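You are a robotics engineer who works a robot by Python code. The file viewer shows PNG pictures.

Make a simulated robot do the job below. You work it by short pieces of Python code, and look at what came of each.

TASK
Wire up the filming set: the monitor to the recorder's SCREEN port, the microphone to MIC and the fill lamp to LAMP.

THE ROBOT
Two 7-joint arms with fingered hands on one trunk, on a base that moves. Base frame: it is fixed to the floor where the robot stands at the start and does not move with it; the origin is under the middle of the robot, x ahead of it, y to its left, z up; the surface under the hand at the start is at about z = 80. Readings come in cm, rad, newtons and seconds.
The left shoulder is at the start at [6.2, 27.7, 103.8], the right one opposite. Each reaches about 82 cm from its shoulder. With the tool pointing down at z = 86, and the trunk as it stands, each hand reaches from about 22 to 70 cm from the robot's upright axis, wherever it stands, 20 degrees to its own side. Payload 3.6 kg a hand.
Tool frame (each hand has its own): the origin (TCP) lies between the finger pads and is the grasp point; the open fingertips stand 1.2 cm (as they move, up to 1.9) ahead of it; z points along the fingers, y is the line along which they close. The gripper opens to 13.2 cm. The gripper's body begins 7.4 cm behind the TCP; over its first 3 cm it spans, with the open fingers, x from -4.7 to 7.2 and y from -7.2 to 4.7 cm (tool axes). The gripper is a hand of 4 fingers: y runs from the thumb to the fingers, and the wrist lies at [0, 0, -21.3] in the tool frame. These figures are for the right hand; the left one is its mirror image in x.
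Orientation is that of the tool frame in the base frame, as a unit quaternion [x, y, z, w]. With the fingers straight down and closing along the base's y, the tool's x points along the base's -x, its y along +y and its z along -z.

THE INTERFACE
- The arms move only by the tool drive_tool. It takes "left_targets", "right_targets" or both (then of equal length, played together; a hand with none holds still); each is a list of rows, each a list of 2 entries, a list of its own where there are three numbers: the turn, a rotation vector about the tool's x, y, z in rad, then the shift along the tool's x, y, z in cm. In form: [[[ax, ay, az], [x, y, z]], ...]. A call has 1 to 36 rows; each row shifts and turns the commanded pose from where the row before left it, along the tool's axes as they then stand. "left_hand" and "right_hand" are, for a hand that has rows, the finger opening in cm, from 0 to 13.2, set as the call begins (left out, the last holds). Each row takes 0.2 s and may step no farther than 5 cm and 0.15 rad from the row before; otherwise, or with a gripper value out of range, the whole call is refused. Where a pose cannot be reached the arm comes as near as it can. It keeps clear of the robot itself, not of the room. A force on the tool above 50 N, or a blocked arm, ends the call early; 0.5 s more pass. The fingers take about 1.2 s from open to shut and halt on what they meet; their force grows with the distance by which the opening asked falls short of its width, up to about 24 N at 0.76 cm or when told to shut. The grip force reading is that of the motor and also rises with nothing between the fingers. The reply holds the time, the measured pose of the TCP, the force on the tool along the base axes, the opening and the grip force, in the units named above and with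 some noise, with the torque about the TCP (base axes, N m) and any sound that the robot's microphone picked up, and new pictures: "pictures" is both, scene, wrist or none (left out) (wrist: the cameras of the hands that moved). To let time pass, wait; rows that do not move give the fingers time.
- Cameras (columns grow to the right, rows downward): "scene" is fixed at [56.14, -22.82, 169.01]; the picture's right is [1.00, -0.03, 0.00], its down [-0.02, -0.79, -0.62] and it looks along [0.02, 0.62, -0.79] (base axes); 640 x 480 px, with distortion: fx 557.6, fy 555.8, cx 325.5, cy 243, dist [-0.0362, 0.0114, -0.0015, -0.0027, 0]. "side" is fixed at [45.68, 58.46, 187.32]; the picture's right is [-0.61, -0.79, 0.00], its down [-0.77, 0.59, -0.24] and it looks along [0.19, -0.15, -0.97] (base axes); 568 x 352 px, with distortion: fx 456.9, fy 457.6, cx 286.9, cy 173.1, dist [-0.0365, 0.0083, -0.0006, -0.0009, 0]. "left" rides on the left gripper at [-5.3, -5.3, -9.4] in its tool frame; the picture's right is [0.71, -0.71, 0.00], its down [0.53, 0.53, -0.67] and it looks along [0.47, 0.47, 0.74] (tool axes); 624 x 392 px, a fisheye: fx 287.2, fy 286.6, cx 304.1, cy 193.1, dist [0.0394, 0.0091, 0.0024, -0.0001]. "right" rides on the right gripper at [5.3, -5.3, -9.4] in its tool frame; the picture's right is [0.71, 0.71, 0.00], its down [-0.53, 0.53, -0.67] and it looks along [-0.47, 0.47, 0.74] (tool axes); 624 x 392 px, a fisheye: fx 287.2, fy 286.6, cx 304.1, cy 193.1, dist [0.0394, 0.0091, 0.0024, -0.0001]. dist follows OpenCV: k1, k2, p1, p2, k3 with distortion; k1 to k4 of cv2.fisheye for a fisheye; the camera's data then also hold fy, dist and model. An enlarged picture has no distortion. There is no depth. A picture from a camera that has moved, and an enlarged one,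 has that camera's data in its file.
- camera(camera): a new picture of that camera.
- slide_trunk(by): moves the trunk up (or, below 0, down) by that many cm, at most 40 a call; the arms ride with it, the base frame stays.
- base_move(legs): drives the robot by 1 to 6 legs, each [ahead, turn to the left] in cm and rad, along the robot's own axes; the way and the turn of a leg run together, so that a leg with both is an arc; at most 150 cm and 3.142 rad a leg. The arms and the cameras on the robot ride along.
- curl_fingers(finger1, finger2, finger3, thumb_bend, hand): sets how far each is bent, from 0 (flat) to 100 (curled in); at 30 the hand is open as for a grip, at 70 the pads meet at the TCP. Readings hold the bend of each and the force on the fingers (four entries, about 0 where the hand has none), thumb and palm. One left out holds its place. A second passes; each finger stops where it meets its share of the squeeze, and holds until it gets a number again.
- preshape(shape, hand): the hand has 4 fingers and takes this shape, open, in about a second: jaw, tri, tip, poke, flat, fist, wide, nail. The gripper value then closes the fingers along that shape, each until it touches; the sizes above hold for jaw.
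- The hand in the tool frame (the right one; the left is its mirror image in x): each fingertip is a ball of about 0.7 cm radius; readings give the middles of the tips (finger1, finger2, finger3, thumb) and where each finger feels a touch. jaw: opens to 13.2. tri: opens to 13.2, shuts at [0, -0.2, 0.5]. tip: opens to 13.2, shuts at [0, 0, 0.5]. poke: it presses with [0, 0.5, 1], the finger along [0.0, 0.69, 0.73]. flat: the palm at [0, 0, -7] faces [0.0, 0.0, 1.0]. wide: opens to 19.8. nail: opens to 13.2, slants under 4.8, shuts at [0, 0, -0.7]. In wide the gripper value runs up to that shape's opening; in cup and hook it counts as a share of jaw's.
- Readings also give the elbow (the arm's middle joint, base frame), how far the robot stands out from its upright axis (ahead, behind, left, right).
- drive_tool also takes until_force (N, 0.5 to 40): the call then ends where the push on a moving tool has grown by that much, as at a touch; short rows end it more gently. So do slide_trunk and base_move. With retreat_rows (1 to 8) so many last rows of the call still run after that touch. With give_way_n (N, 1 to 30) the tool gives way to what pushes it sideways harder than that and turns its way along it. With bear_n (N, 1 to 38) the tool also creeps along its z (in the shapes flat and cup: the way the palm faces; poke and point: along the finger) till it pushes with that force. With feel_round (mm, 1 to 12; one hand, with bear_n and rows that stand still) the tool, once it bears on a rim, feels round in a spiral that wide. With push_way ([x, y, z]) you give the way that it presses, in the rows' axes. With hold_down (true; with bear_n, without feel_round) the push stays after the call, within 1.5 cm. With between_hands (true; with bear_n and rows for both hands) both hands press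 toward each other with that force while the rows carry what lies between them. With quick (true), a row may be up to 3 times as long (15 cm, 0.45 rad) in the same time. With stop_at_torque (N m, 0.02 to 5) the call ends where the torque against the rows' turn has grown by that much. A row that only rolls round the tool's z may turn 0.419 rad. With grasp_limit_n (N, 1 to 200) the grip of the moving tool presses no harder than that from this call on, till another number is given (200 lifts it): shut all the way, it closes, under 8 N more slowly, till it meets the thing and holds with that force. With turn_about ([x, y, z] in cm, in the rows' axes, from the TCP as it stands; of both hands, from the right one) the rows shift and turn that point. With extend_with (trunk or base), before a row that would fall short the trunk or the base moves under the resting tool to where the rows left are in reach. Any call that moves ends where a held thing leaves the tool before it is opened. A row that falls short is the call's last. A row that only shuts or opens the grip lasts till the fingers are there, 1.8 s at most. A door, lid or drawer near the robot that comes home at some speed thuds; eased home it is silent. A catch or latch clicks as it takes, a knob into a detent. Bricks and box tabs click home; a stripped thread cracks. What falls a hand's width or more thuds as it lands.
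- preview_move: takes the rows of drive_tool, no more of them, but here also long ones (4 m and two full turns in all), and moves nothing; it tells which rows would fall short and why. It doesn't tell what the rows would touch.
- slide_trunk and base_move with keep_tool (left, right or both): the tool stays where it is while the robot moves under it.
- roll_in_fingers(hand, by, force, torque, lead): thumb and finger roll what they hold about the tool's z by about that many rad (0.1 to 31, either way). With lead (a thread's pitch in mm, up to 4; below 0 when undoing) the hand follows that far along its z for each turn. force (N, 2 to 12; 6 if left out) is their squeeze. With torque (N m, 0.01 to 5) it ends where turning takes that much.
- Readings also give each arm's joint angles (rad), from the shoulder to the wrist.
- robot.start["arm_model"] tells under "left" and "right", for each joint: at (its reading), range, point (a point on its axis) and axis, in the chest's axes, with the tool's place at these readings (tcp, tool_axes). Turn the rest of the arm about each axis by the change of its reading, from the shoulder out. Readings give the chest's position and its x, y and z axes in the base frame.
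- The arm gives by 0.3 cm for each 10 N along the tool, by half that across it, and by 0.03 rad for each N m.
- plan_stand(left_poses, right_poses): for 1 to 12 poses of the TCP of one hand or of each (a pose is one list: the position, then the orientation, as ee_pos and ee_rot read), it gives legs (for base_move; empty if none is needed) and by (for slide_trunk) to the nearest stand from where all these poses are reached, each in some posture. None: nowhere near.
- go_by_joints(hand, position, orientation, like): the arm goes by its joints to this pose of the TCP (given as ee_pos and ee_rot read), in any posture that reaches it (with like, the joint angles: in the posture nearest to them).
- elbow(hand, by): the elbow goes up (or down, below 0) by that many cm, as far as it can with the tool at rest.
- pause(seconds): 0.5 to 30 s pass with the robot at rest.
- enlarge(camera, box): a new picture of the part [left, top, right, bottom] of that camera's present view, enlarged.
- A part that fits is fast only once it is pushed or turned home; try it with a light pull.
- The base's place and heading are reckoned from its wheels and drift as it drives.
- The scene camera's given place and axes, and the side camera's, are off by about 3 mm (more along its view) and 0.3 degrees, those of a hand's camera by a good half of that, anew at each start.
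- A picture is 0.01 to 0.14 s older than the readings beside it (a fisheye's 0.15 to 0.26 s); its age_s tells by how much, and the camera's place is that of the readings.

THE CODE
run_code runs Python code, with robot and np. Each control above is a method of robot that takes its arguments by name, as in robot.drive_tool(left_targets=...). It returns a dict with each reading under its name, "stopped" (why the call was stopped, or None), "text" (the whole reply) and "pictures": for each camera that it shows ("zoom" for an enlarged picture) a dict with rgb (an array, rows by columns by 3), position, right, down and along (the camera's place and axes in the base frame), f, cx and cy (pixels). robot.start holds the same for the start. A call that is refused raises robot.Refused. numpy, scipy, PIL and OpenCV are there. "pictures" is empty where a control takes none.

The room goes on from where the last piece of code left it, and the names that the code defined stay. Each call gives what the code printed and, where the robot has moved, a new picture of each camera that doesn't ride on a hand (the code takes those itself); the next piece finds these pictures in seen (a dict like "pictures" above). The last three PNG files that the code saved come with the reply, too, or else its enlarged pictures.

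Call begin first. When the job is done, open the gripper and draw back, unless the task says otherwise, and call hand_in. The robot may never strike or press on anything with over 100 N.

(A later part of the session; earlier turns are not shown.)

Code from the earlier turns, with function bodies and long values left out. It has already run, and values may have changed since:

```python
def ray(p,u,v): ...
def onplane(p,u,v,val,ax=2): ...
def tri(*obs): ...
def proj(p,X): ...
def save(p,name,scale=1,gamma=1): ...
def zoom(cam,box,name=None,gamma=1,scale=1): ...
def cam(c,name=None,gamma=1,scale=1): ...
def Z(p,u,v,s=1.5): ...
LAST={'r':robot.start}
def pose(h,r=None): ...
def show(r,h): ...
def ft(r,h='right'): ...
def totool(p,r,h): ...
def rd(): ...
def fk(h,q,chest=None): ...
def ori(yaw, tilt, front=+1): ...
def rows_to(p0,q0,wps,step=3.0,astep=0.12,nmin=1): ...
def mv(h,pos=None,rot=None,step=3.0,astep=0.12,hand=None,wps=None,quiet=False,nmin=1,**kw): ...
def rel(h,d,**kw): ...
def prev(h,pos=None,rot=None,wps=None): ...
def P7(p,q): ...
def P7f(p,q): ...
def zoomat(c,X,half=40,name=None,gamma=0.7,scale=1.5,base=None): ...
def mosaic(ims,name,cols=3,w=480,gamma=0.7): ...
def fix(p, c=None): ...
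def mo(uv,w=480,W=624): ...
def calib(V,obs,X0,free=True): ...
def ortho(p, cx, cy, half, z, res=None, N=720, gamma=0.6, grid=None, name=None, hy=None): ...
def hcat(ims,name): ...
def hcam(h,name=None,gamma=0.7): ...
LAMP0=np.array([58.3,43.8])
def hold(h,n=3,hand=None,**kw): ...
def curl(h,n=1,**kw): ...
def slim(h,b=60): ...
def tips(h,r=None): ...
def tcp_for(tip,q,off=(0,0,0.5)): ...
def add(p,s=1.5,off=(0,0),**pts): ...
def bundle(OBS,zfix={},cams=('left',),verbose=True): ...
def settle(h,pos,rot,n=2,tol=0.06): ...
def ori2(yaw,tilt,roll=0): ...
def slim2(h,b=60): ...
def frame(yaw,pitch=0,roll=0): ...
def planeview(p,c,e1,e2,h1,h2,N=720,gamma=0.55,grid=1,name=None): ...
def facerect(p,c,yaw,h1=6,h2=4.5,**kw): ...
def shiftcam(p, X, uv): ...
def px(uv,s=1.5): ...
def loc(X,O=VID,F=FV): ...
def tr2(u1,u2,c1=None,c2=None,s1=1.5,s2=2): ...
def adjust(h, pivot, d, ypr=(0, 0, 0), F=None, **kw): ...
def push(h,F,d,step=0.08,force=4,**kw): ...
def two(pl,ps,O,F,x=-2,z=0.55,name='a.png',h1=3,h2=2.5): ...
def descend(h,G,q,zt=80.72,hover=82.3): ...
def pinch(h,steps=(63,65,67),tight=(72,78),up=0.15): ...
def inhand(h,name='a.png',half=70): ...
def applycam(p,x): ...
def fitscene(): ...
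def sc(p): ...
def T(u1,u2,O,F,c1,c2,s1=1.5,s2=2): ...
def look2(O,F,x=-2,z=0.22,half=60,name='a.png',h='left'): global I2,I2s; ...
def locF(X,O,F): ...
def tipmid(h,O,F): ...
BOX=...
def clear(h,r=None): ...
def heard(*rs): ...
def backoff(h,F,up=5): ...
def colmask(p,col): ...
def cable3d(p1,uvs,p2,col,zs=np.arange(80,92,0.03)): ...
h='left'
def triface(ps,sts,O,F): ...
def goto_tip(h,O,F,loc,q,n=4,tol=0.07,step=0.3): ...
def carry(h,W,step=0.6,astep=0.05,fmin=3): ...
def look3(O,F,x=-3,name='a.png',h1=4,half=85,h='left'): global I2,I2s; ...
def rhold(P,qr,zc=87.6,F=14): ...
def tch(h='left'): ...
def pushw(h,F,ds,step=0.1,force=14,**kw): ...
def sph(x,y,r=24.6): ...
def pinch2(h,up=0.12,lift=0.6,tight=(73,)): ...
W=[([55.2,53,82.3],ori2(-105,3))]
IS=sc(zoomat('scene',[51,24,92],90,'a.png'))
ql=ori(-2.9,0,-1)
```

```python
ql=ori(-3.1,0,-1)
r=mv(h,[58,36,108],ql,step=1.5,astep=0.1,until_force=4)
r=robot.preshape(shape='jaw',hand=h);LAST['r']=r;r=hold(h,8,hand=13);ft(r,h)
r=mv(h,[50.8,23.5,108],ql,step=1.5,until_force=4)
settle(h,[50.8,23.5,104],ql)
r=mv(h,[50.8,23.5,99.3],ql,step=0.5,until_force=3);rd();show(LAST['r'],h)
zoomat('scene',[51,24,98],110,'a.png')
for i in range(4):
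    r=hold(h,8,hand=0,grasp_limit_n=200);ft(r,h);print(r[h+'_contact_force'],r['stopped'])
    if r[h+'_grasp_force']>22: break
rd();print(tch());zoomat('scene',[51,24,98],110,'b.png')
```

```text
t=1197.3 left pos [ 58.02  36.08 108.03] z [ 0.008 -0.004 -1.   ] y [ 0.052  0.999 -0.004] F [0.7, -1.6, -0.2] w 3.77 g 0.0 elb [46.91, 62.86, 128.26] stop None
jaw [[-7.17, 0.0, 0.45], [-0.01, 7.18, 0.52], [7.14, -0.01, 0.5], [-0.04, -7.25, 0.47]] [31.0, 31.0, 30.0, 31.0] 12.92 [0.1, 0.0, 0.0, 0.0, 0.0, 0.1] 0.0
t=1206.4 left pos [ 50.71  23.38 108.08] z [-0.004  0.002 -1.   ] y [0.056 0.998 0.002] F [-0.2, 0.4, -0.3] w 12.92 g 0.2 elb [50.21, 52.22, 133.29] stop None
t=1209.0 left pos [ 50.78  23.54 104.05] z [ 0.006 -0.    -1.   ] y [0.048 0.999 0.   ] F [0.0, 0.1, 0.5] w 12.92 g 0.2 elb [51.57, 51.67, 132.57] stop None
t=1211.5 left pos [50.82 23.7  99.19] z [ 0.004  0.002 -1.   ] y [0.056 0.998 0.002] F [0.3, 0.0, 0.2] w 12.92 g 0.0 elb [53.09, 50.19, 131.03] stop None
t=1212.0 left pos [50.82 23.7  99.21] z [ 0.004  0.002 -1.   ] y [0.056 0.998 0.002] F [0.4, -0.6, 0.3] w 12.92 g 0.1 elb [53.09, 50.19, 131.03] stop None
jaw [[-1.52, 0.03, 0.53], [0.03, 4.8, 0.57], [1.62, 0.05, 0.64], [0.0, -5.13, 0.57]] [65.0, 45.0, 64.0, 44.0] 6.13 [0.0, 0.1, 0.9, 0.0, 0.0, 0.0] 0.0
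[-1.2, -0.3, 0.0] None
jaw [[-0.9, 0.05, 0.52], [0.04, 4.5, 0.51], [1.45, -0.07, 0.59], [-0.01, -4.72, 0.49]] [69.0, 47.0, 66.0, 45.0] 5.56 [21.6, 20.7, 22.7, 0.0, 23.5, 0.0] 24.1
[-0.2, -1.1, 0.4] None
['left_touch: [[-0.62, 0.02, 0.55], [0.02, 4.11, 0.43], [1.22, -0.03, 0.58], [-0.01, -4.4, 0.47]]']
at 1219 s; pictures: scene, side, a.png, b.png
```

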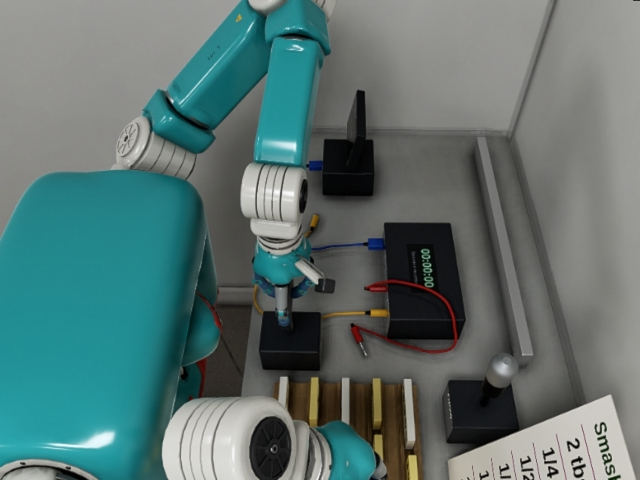

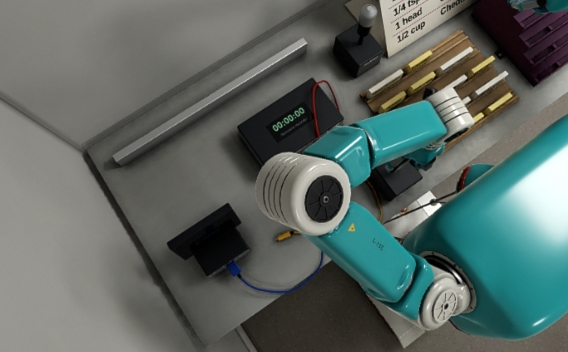

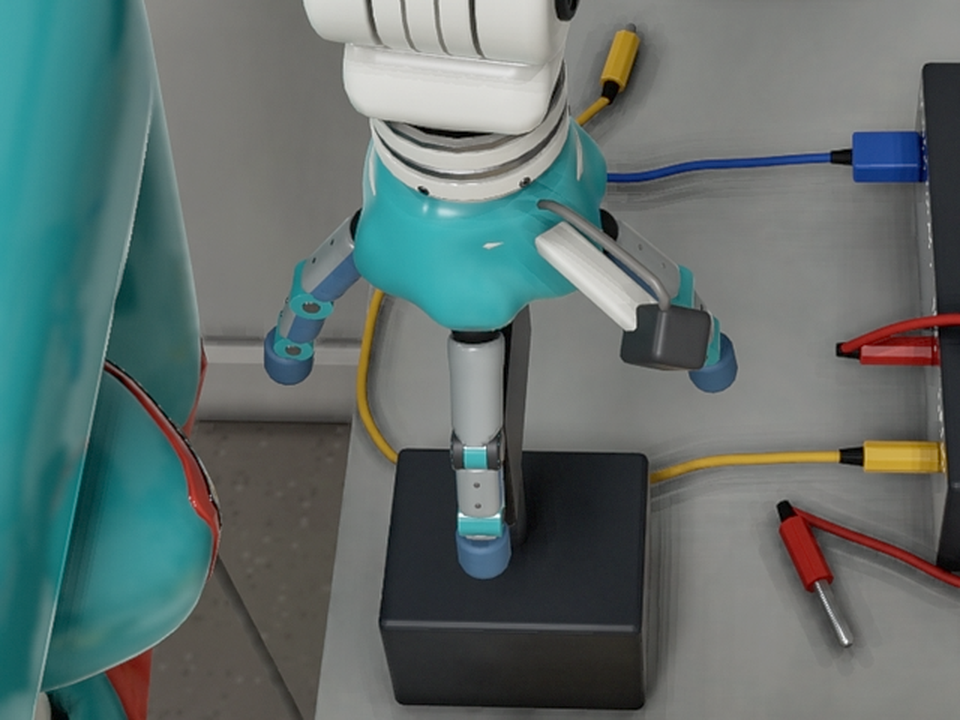

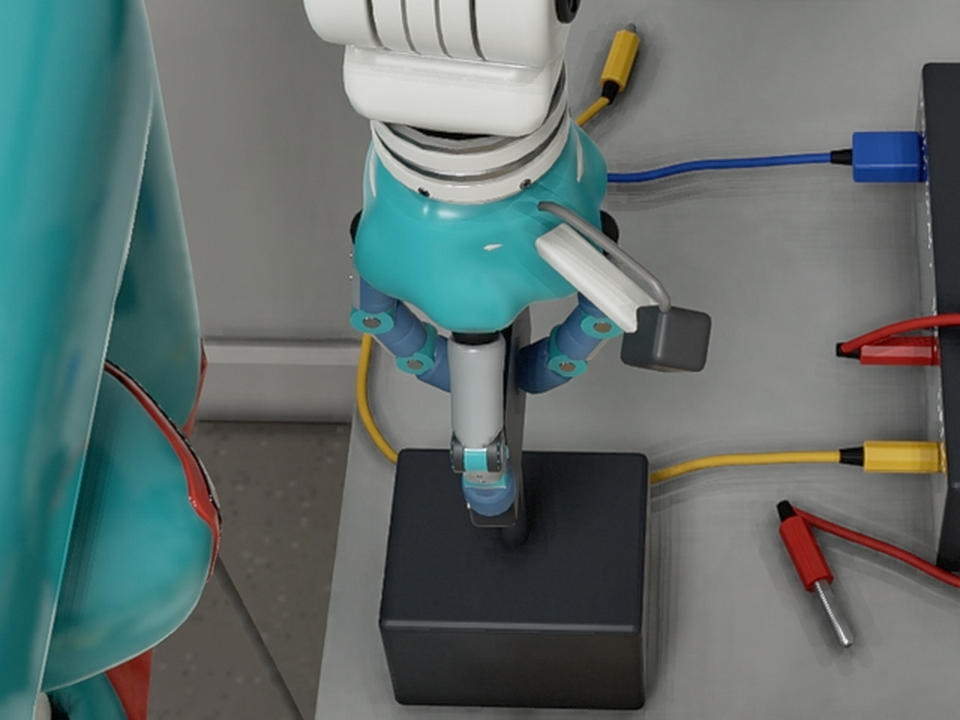

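```python
p0=pose(h)[0].copy()
r=rel(h,[0,0,4.8],step=0.4);rd();show(LAST['r'],h);ft(LAST['r'],h)
r=mv(h,[52.5,34,p0[2]+4.6],None,step=0.6,until_force=6)
r=mv(h,[57.3,40,p0[2]+4.4],None,step=0.6,until_force=6)
r=mv(h,[57.3,40,p0[2]+0.7],None,step=0.3,until_force=6);rd();show(LAST['r'],h);ft(LAST['r'],h)
IS=sc(zoomat('scene',[57,40,88],100,'a.png'));ortho(IS,57,40,9,87.4,name='b.png');hcam('left','c.png')
```

```text
t=1222.3 left pos [ 50.75  23.51 103.91] z [ 0.002  0.004 -1.   ] y [0.056 0.998 0.004] F [-0.7, 0.1, -16.8] w 5.53 g 24.4 elb [51.55, 51.59, 132.42] stop None
t=1222.8 left pos [ 50.76  23.5  103.91] z [ 0.002  0.004 -1.   ] y [0.056 0.998 0.004] F [-0.1, 0.1, -16.2] w 5.53 g 24.1 elb [51.55, 51.59, 132.42] stop None
jaw [[-0.9, 0.05, 0.52], [0.04, 4.5, 0.51], [1.45, -0.07, 0.59], [-0.01, -4.72, 0.49]] [68.0, 47.0, 66.0, 45.0] 5.53 [18.1, 21.1, 21.0, 0.1, 23.1, 0.1] 24.1
t=1227.6 left pos [ 52.52  34.06 103.71] z [ 0.004  0.002 -1.   ] y [0.056 0.998 0.002] F [-0.4, 0.3, -16.2] w 5.53 g 24.1 elb [46.67, 62.45, 128.77] stop None
t=1231.3 left pos [ 57.34  40.1  103.64] z [ 0.002 -0.    -1.   ] y [0.056 0.998 0.   ] F [0.7, 0.8, -17.1] w 5.53 g 24.3 elb [44.62, 65.95, 125.71] stop None
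t=1234.4 left pos [57.28 39.93 99.74] z [ 0.002  0.002 -1.   ] y [0.056 0.998 0.002] F [0.5, -0.1, -17.1] w 5.5 g 23.6 elb [45.21, 66.2, 124.84] stop None
t=1234.9 left pos [57.29 39.93 99.75] z [ 0.002  0.002 -1.   ] y [0.058 0.998 0.002] F [0.2, 0.2, -16.8] w 5.5 g 24.1 elb [45.21, 66.2, 124.84] stop None
jaw [[-0.95, -0.02, 0.61], [0.04, 4.5, 0.51], [1.44, -0.06, 0.57], [-0.01, -4.72, 0.49]] [68.0, 47.0, 66.0, 45.0] 5.5 [17.4, 21.7, 20.2, 0.0, 22.9, 0.0] 24.1
at 1235 s; pictures: scene, side, a.png, b.png, c.png
```

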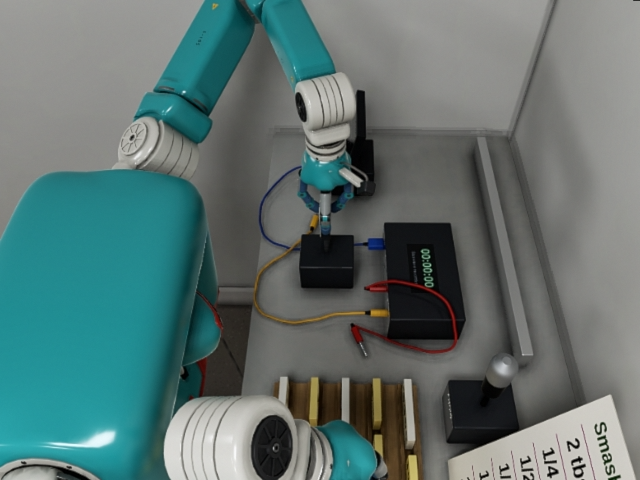

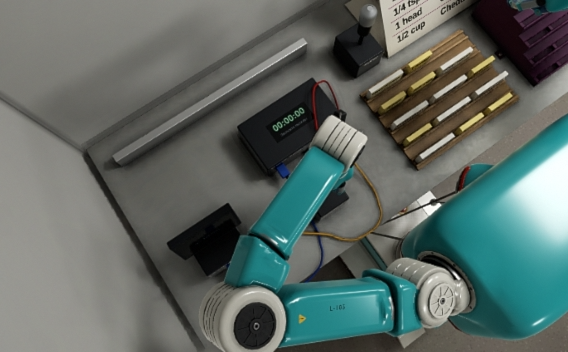

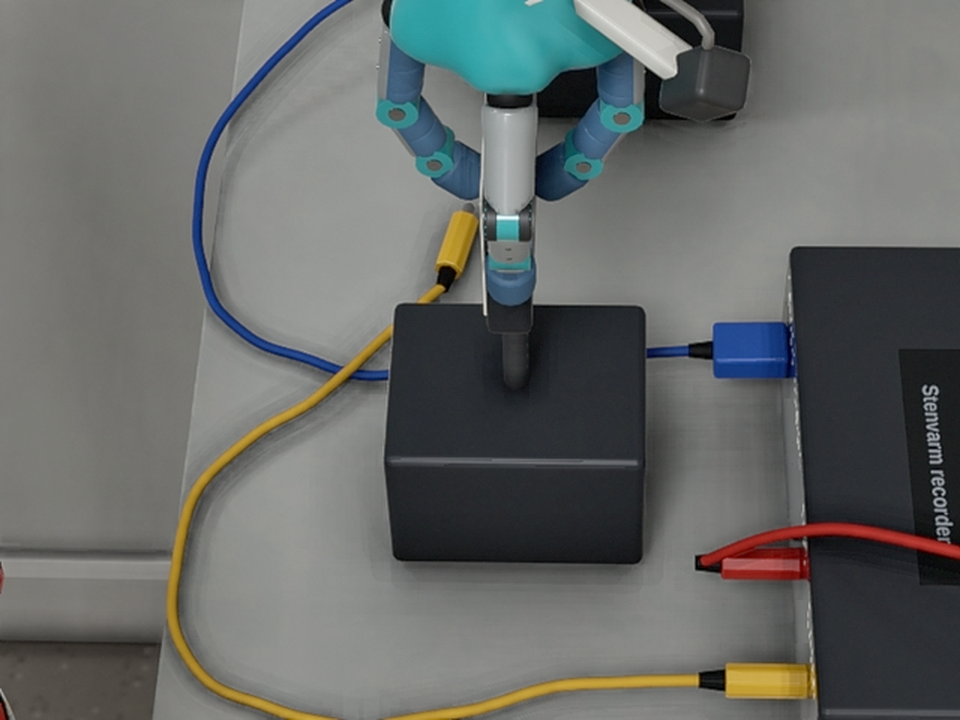

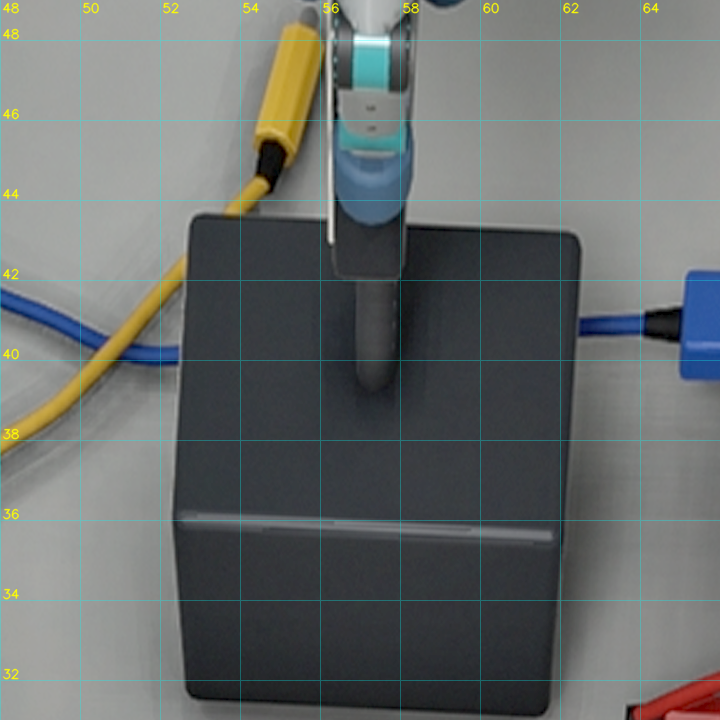

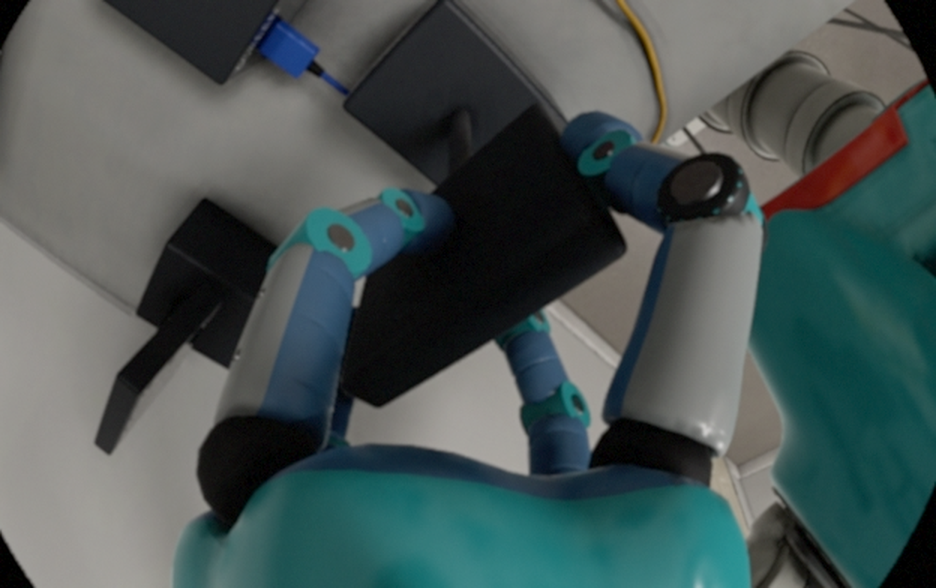

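```python
r=rel(h,[0,0.9,-0.1],step=0.15,until_force=3);rd();print(LAST['r'][h+'_mean force'])
for i in range(6):
    r=rel(h,[0,0,-0.5 if i==0 else -0.2],step=0.1,until_force=8,quiet=True);rd();f=LAST['r'][h+'_mean force'];print(pose(h)[0],f)
    if f[2]>-2: break
r=hold(h,9,hand=13);print(heard(r));r=hold(h,4,hand=13);ft(r,h)
r=rel(h,[0,0,8],step=0.8,until_force=4)
IS=sc(zoomat('scene',[57,40,88],100,'a.png'));ortho(IS,57,40,9,86.7,name='b.png')
```

```text
t=1236.8 left pos [57.4  40.94 99.64] z [ 0.002 -0.    -1.   ] y [0.058 0.998 0.   ] F [-0.5, -0.3, -17.4] w 5.52 g 23.9 elb [45.16, 66.67, 124.33] stop None
[0.05, -1.25, -17.09]
[57.34 40.94 99.33] [0.81, -1.19, -13.56]
[57.39 40.93 99.31] [0.81, -1.78, -11.4]
[57.39 40.76 99.25] [2.41, -2.37, -6.43]
[57.4  40.74 99.22] [2.56, -1.25, -3.87]
[57.39 40.72 99.2 ] [4.23, 0.51, 1.34]
[]
jaw [[-7.19, -0.01, 0.64], [-0.05, 7.26, 0.6], [7.02, 0.05, 0.53], [-0.04, -7.15, 0.52]] [31.0, 31.0, 31.0, 31.0] 12.97 [0.0, 0.0, 0.0, 0.0, 0.0, 0.1] 0.1
t=1253.8 left pos [ 57.2   40.82 106.48] z [-0.006  0.004 -1.   ] y [0.056 0.998 0.004] F [0.1, 0.2, 1.0] w 12.97 g 0.0 elb [43.6, 66.49, 125.99] stop None
at 1254 s; pictures: scene, side, a.png, b.png
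```

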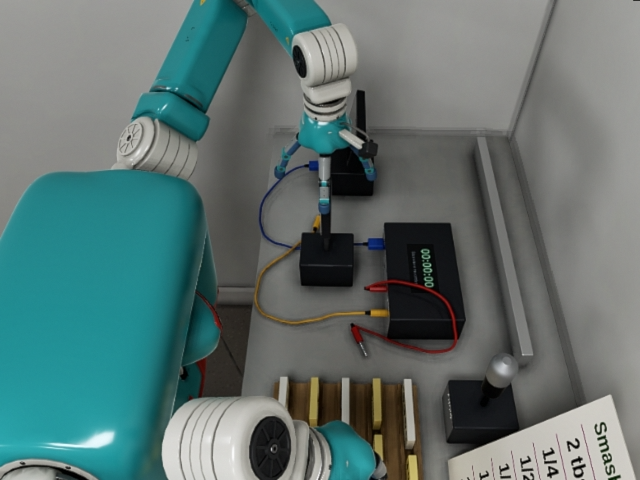

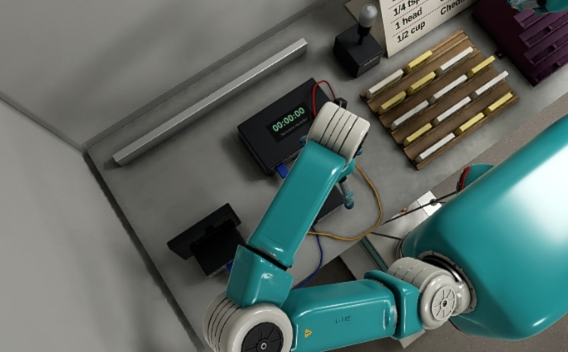

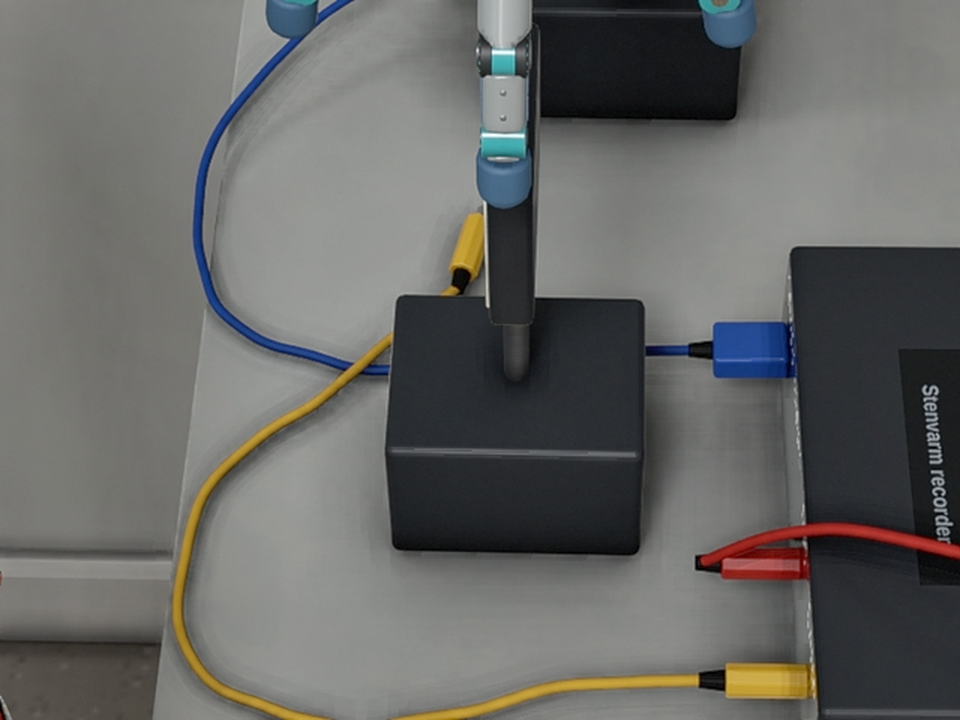

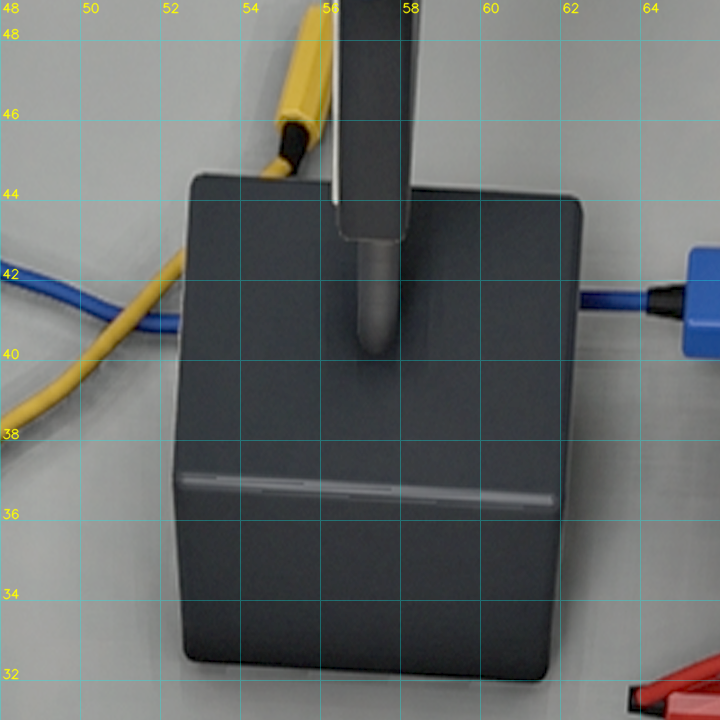

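```python
BOX['lamp head']=([56.4,36.4,93],[58.4,44.8,101.5]);BOX['lamp base']=([52.3,36.5,80],[62.5,44.7,86.7])
r=mv(h,[66,32,108],ori2(-90,3),step=1.5,until_force=4)
slim2(h,57)
r=mv(h,[76,24,97],ori2(-90,3),step=1.2,until_force=4);clear(h)
IY=hcam('left','a.png');IS=sc(zoomat('scene',[73,26,84],80,'b.png'))
```

```text
t=1259.2 left pos [ 66.16  31.93 107.99] z [ 0.006 -0.058 -0.998] y [ 0.002  0.998 -0.058] F [-0.3, -0.3, -0.4] w 12.97 g 0.0 elb [51.24, 58.32, 127.8] stop None
fingers [[-2.99, -0.01, 0.57], [0.0, -0.56, -2.15], [2.97, -0.03, 0.57], [0.02, 2.29, -3.76]] [56.0, 86.0, 56.0, 100.0] 4.28 [0.0, 0.1, 0.0, 0.1, 0.0, 0.1] 0.0
t=1279.7 left pos [75.82 23.96 97.12] z [ 0.002 -0.048 -0.999] y [ 0.     0.999 -0.048] F [0.1, 0.1, -0.8] w 4.31 g 0.2 elb [59.5, 48.51, 122.34] stop None
   clear []
at 1280 s; pictures: scene, side, a.png, b.png
```

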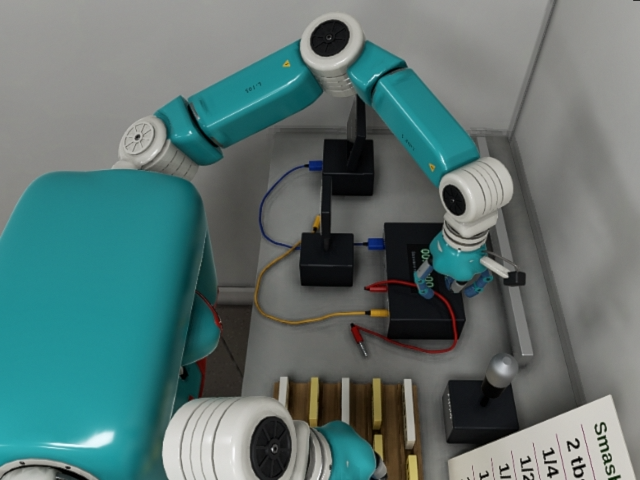

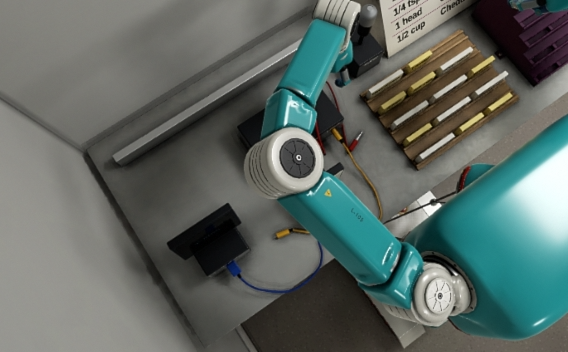

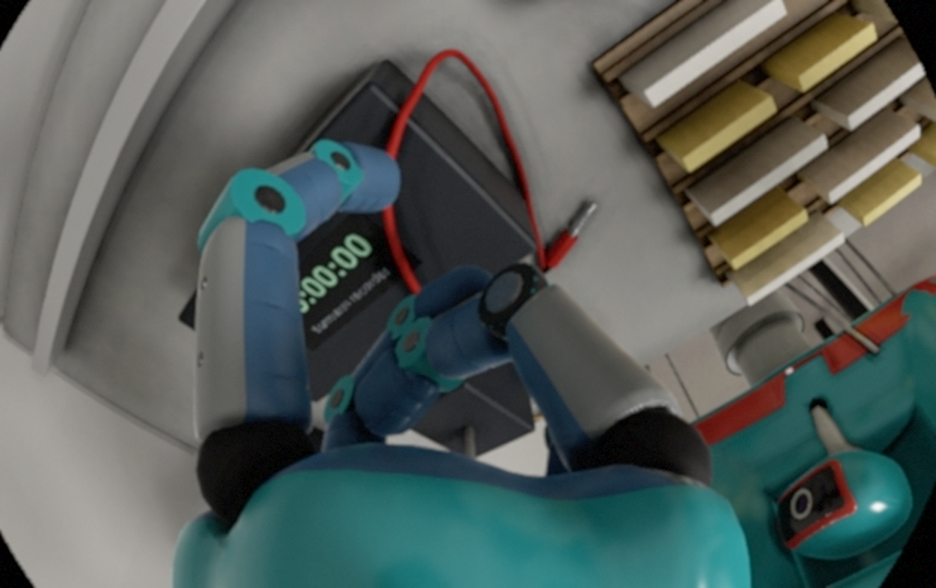

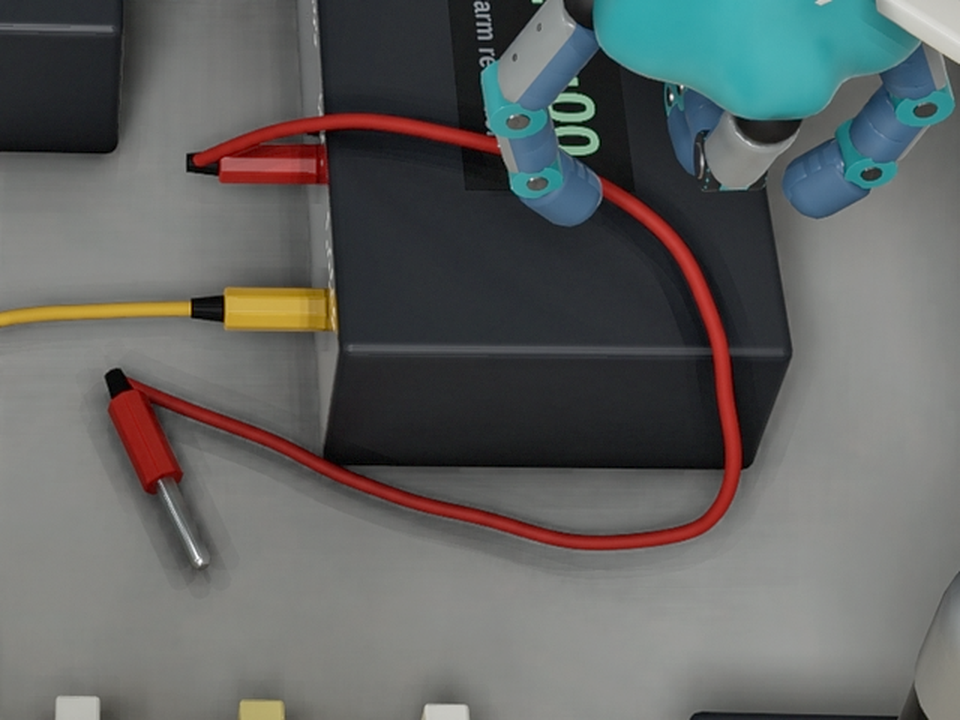

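```python
uv=[(398,130),(408,105),(422,80),(436,60),(452,52),(468,65),(485,88),(500,118),(514,155),(526,195)]
o=cable3d(IY,[(u/1.5,v/1.5) for u,v in uv],IS,'r')
```

```text
(265.3333333333333, 86.66666666666667) [78.062 24.975 87.59 ] 1.080000000000041
(272.0, 70.0) [78.382 24.05  86.525] 1.1700000000000443
(281.3333333333333, 53.333333333333336) [78.598 22.926 85.4  ] 1.2600000000000477
(290.6666666666667, 40.0) [78.529 22.059 82.905] 5.1600000000001955
(301.3333333333333, 34.666666666666664) [78.32  21.102 83.614] 2.6400000000001
(312.0, 43.333333333333336) [77.469 20.903 84.905] 6.630000000000251
(323.3333333333333, 58.666666666666664) [76.145 21.078 85.385] 9.840000000000373
(333.3333333333333, 78.66666666666667) [73.115 22.112 81.02 ] 0.9000000000000341
(342.6666666666667, 103.33333333333333) [70.495 23.187 80.6  ] 0.8400000000000318
(350.6666666666667, 130.0) [67.671 24.529 80.555] 0.6900000000000261
at 1280 s; pictures: none, as the robot has not moved
```

```python
q=ori2(-92,-10);G=np.array([78.5,22.5,83.75])
r=mv(h,tcp_for(G+[0,0,6],q),q,step=1.0,until_force=4,quiet=True);clear(h)
r=mv(h,tcp_for(G,q),q,step=0.4,until_force=3);clear(h)
for b in (63,68,71,73):
    r=curl(h,1,finger1=b,finger3=b);print(b,r[h+'_fingertips'][0],r[h+'_fingertips'][2],r[h+'_finger forces'],r[h+'_contact_force'])
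zoomat('scene',[73,26,84],80,'a.png')
r=mv(h,[77,23,92],ori2(-92,-3),step=0.5,until_force=3);rd();print(LAST['r'][h+'_mean force']);clear(h)
hcam('left','b.png');zoomat('scene',[68,26,88],120,'c.png')
```

```text
clear ['wrist-mic:5.9', 'hand-mic:3.8', 'cam-mic:1.8']
t=1286.8 left pos [78.46 22.15 85.32] z [ 0.011  0.171 -0.985] y [0.031 0.985 0.171] F [0.3, -1.7, 0.3] w 4.35 g 0.0 elb [62.16, 40.79, 116.47] stop stopped in row 15 (left hand): the force on the tool changed by as much as was asked; the commanded pose now lies on the row's line, as far along as the tool got
   clear ['fore-mic:4.0', 'wrist-mic:2.4', 'hand-mic:2.9', 'cam-mic:1.7']
63 [-1.78, -0.01, 0.61] [1.82, -0.04, 0.6] [0.0, 0.0, 0.0, 0.1, 0.1, 0.0] [1.8, -1.1, 1.5]
68 [-0.93, 0.03, 0.53] [1.0, 0.03, 0.46] [0.0, 0.1, 0.0, 0.0, 0.0, 0.0] [0.5, -2.3, 3.1]
71 [-0.83, -0.06, 0.52] [0.64, -0.02, 0.5] [0.1, 0.1, 0.0, 0.0, 0.0, 0.0] [1.8, -2.3, 1.1]
73 [-0.73, 0.03, 0.39] [0.73, -0.06, 0.35] [0.1, 0.0, 0.0, 0.0, 0.1, 0.1] [1.2, -2.9, 0.9]
t=1294.2 left pos [76.83 22.88 92.15] z [-0.001  0.054 -0.999] y [0.038 0.998 0.054] F [0.0, 0.4, -1.2] w 3.42 g 0.1 elb [60.95, 45.32, 120.06] stop None
[0.23, 0.11, -0.42]
   clear ['cam-mic:3.0']
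at 1295 s; pictures: scene, side, a.png, b.png, c.png
```

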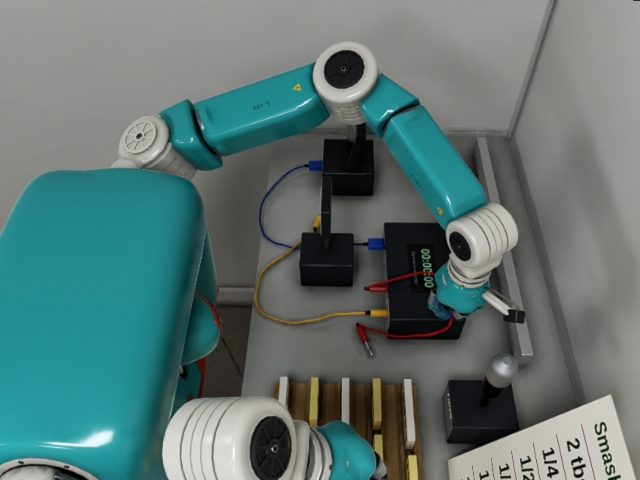

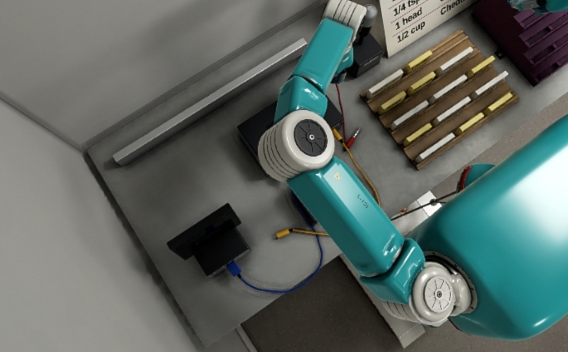

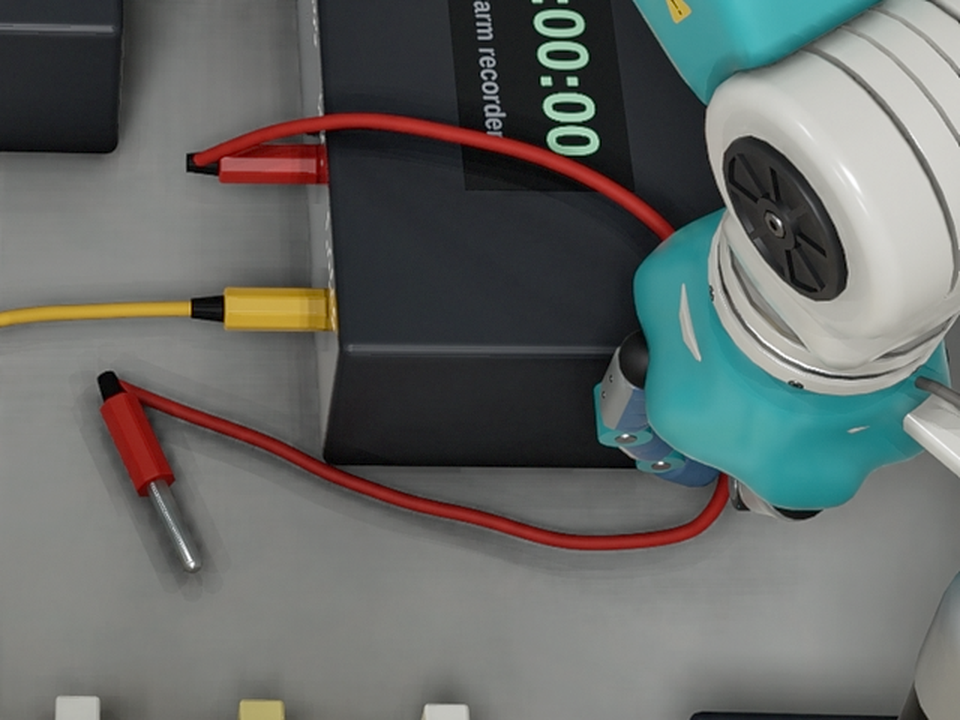

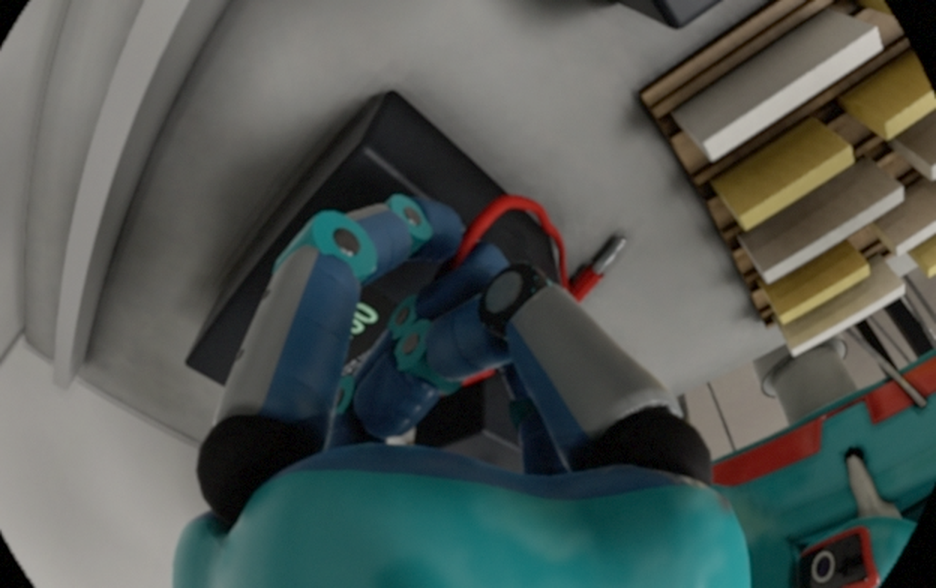

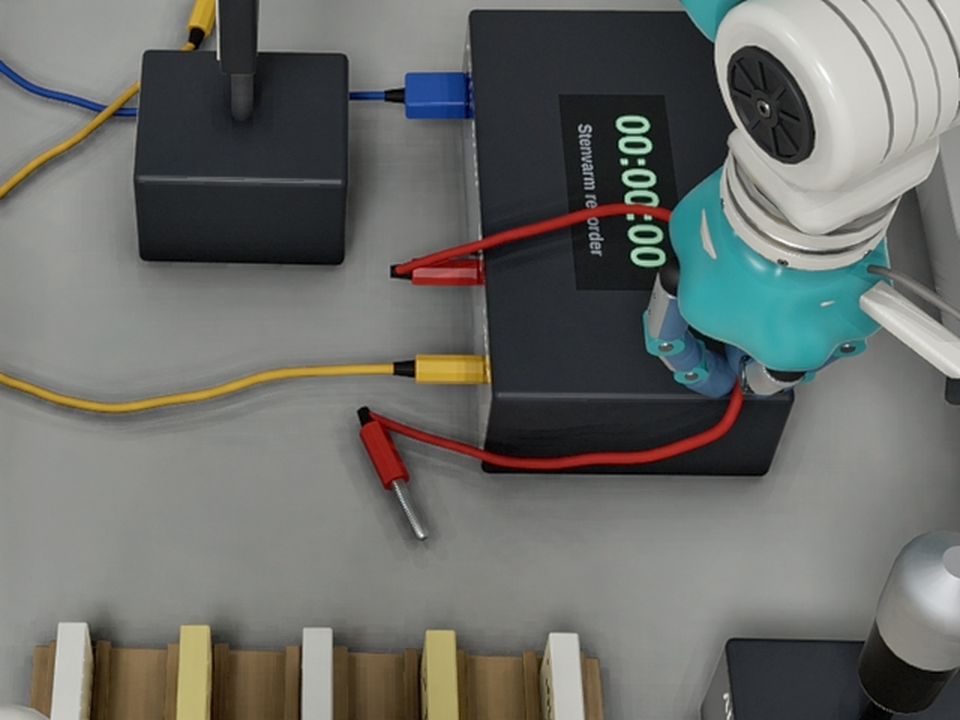

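```python
r=curl(h,1,finger1=74,finger3=74);ft(r,h)
W=[([71,24,97.5],ori2(-92,0)),([63,23.5,99.5],ori2(-92,0)),([55,23,97],ori2(-92,0)),([50,23,91],ori2(-92,0,-8))]
prev(h,wps=W+[([48.5,23,86],ori2(-92,0,-10))])
for i,w in enumerate(W):
    r=mv(h,*w,step=0.5,astep=0.06,until_force=4,quiet=True);rd();print(pose(h)[0],pose(h)[1].apply([0,0,1]),LAST['r'][h+'_mean force'],heard(r));clear(h)
    if i>0: zoomat('scene',[60,26,88],130,'aabc'[i]+'.png')
    if r['stopped']: break
```

```text
fingers [[-0.73, 0.03, 0.39], [0.03, -0.57, -2.21], [0.73, -0.06, 0.35], [0.07, 2.34, -3.87]] [70.0, 87.0, 70.0, 100.0] 3.39 [0.0, 0.0, 0.1, 0.0, 0.1, 0.0] 0.0
every row is in reach
left fingertips at the last pose, as now bent (base frame): [[49.2, 23.0, 85.2], [49.0, 22.4, 87.9], [47.9, 23.0, 85.5], [49.4, 25.3, 89.6]]
[70.99 24.05 97.28] [ 0.006  0.002 -1.   ] [0.21, -0.12, -0.19] []
   clear []
[63.01 23.54 99.53] [-0.    -0.004 -1.   ] [-0.2, 0.1, 0.09] []
   clear []
[54.9  22.96 96.97] [-0.    -0.004 -1.   ] [0.15, 0.05, -0.05] []
   clear []
[49.95 23.   91.07] [-0.14   0.007 -0.99 ] [-0.21, 0.23, 0.16] []
   clear []
at 1314 s; pictures: scene, side, a.png, b.png, c.png
```

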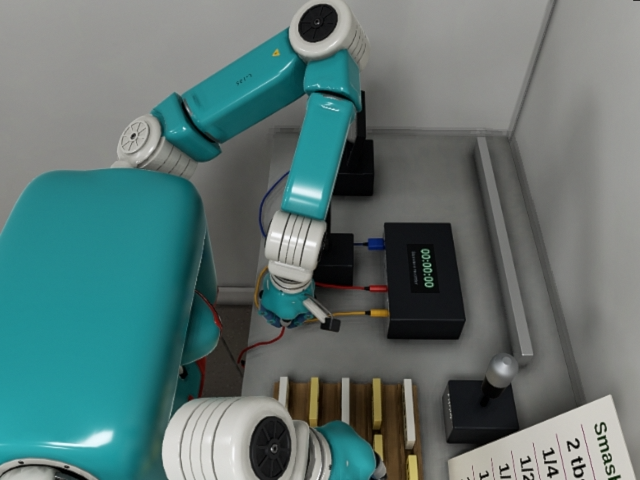

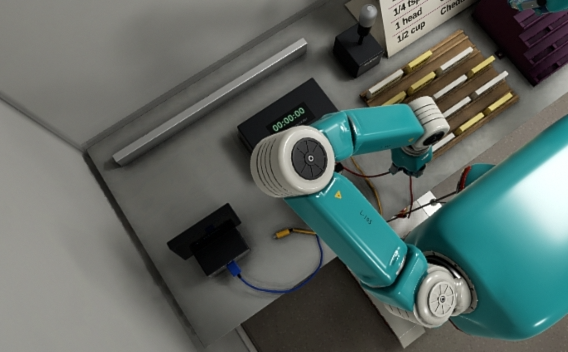

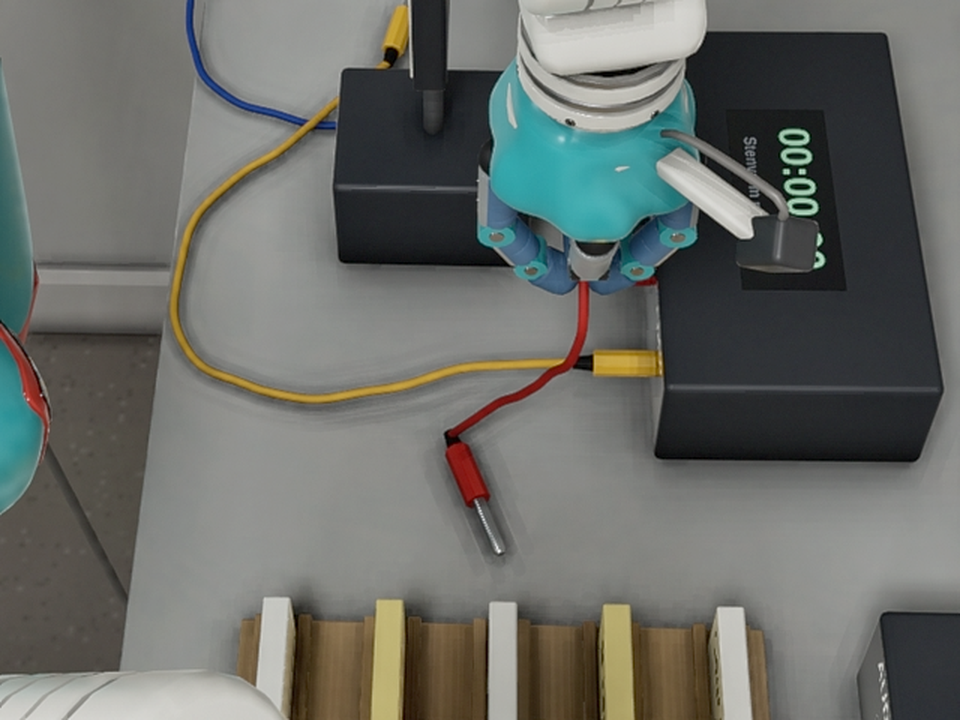

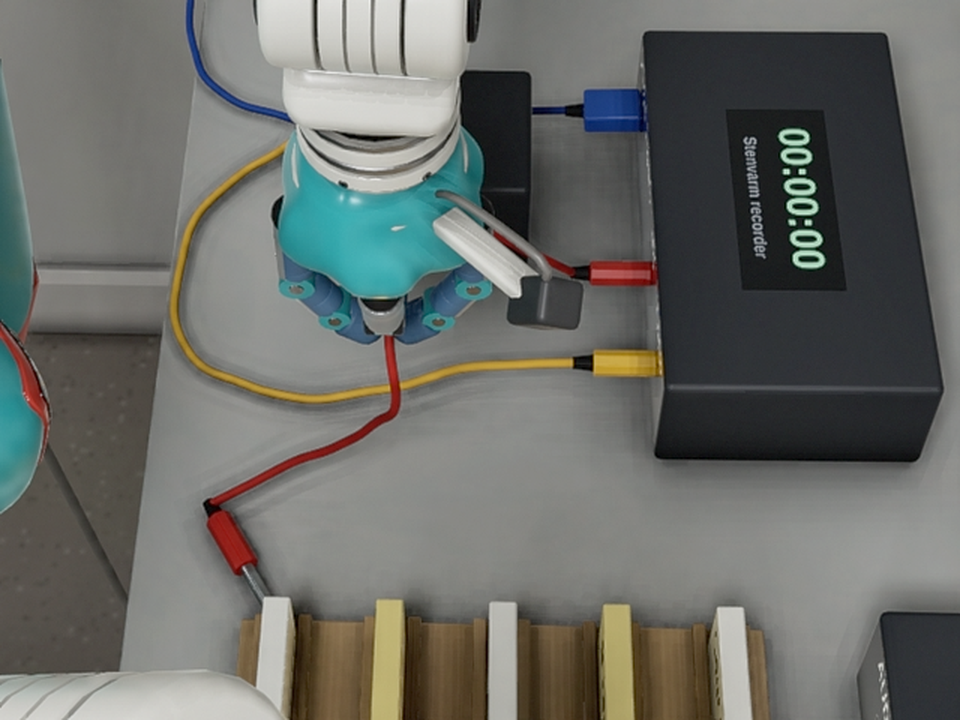

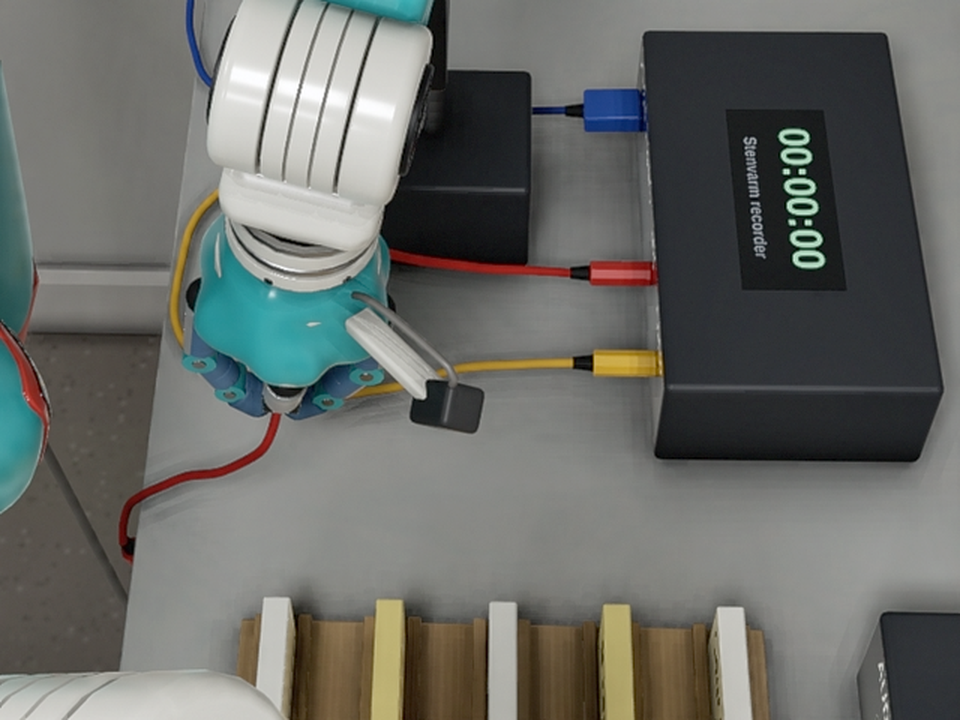

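```python
W=[([50,25,98],ori2(-92,0,-4)),([57,27,103.5],ori2(-92,0)),([64,26,105],ori2(-92,0))]
for i,w in enumerate(W):
    r=mv(h,*w,step=0.4,astep=0.06,until_force=3.5,quiet=True);rd();print(pose(h)[0],LAST['r'][h+'_mean force'],heard(r));clear(h)
    zoomat('scene',[58,26,88],130,'abc'[i]+'.png')
    if r['stopped']: break
```

```text
[50.16 24.93 97.84] [-0.01, 0.07, -0.35] []
   clear []
[ 56.92  27.15 103.65] [0.17, 0.31, -1.02] []
   clear []
[ 63.96  26.03 104.97] [0.26, 0.54, -0.89] []
   clear []
at 1332 s; pictures: scene, side, a.png, b.png, c.png
```

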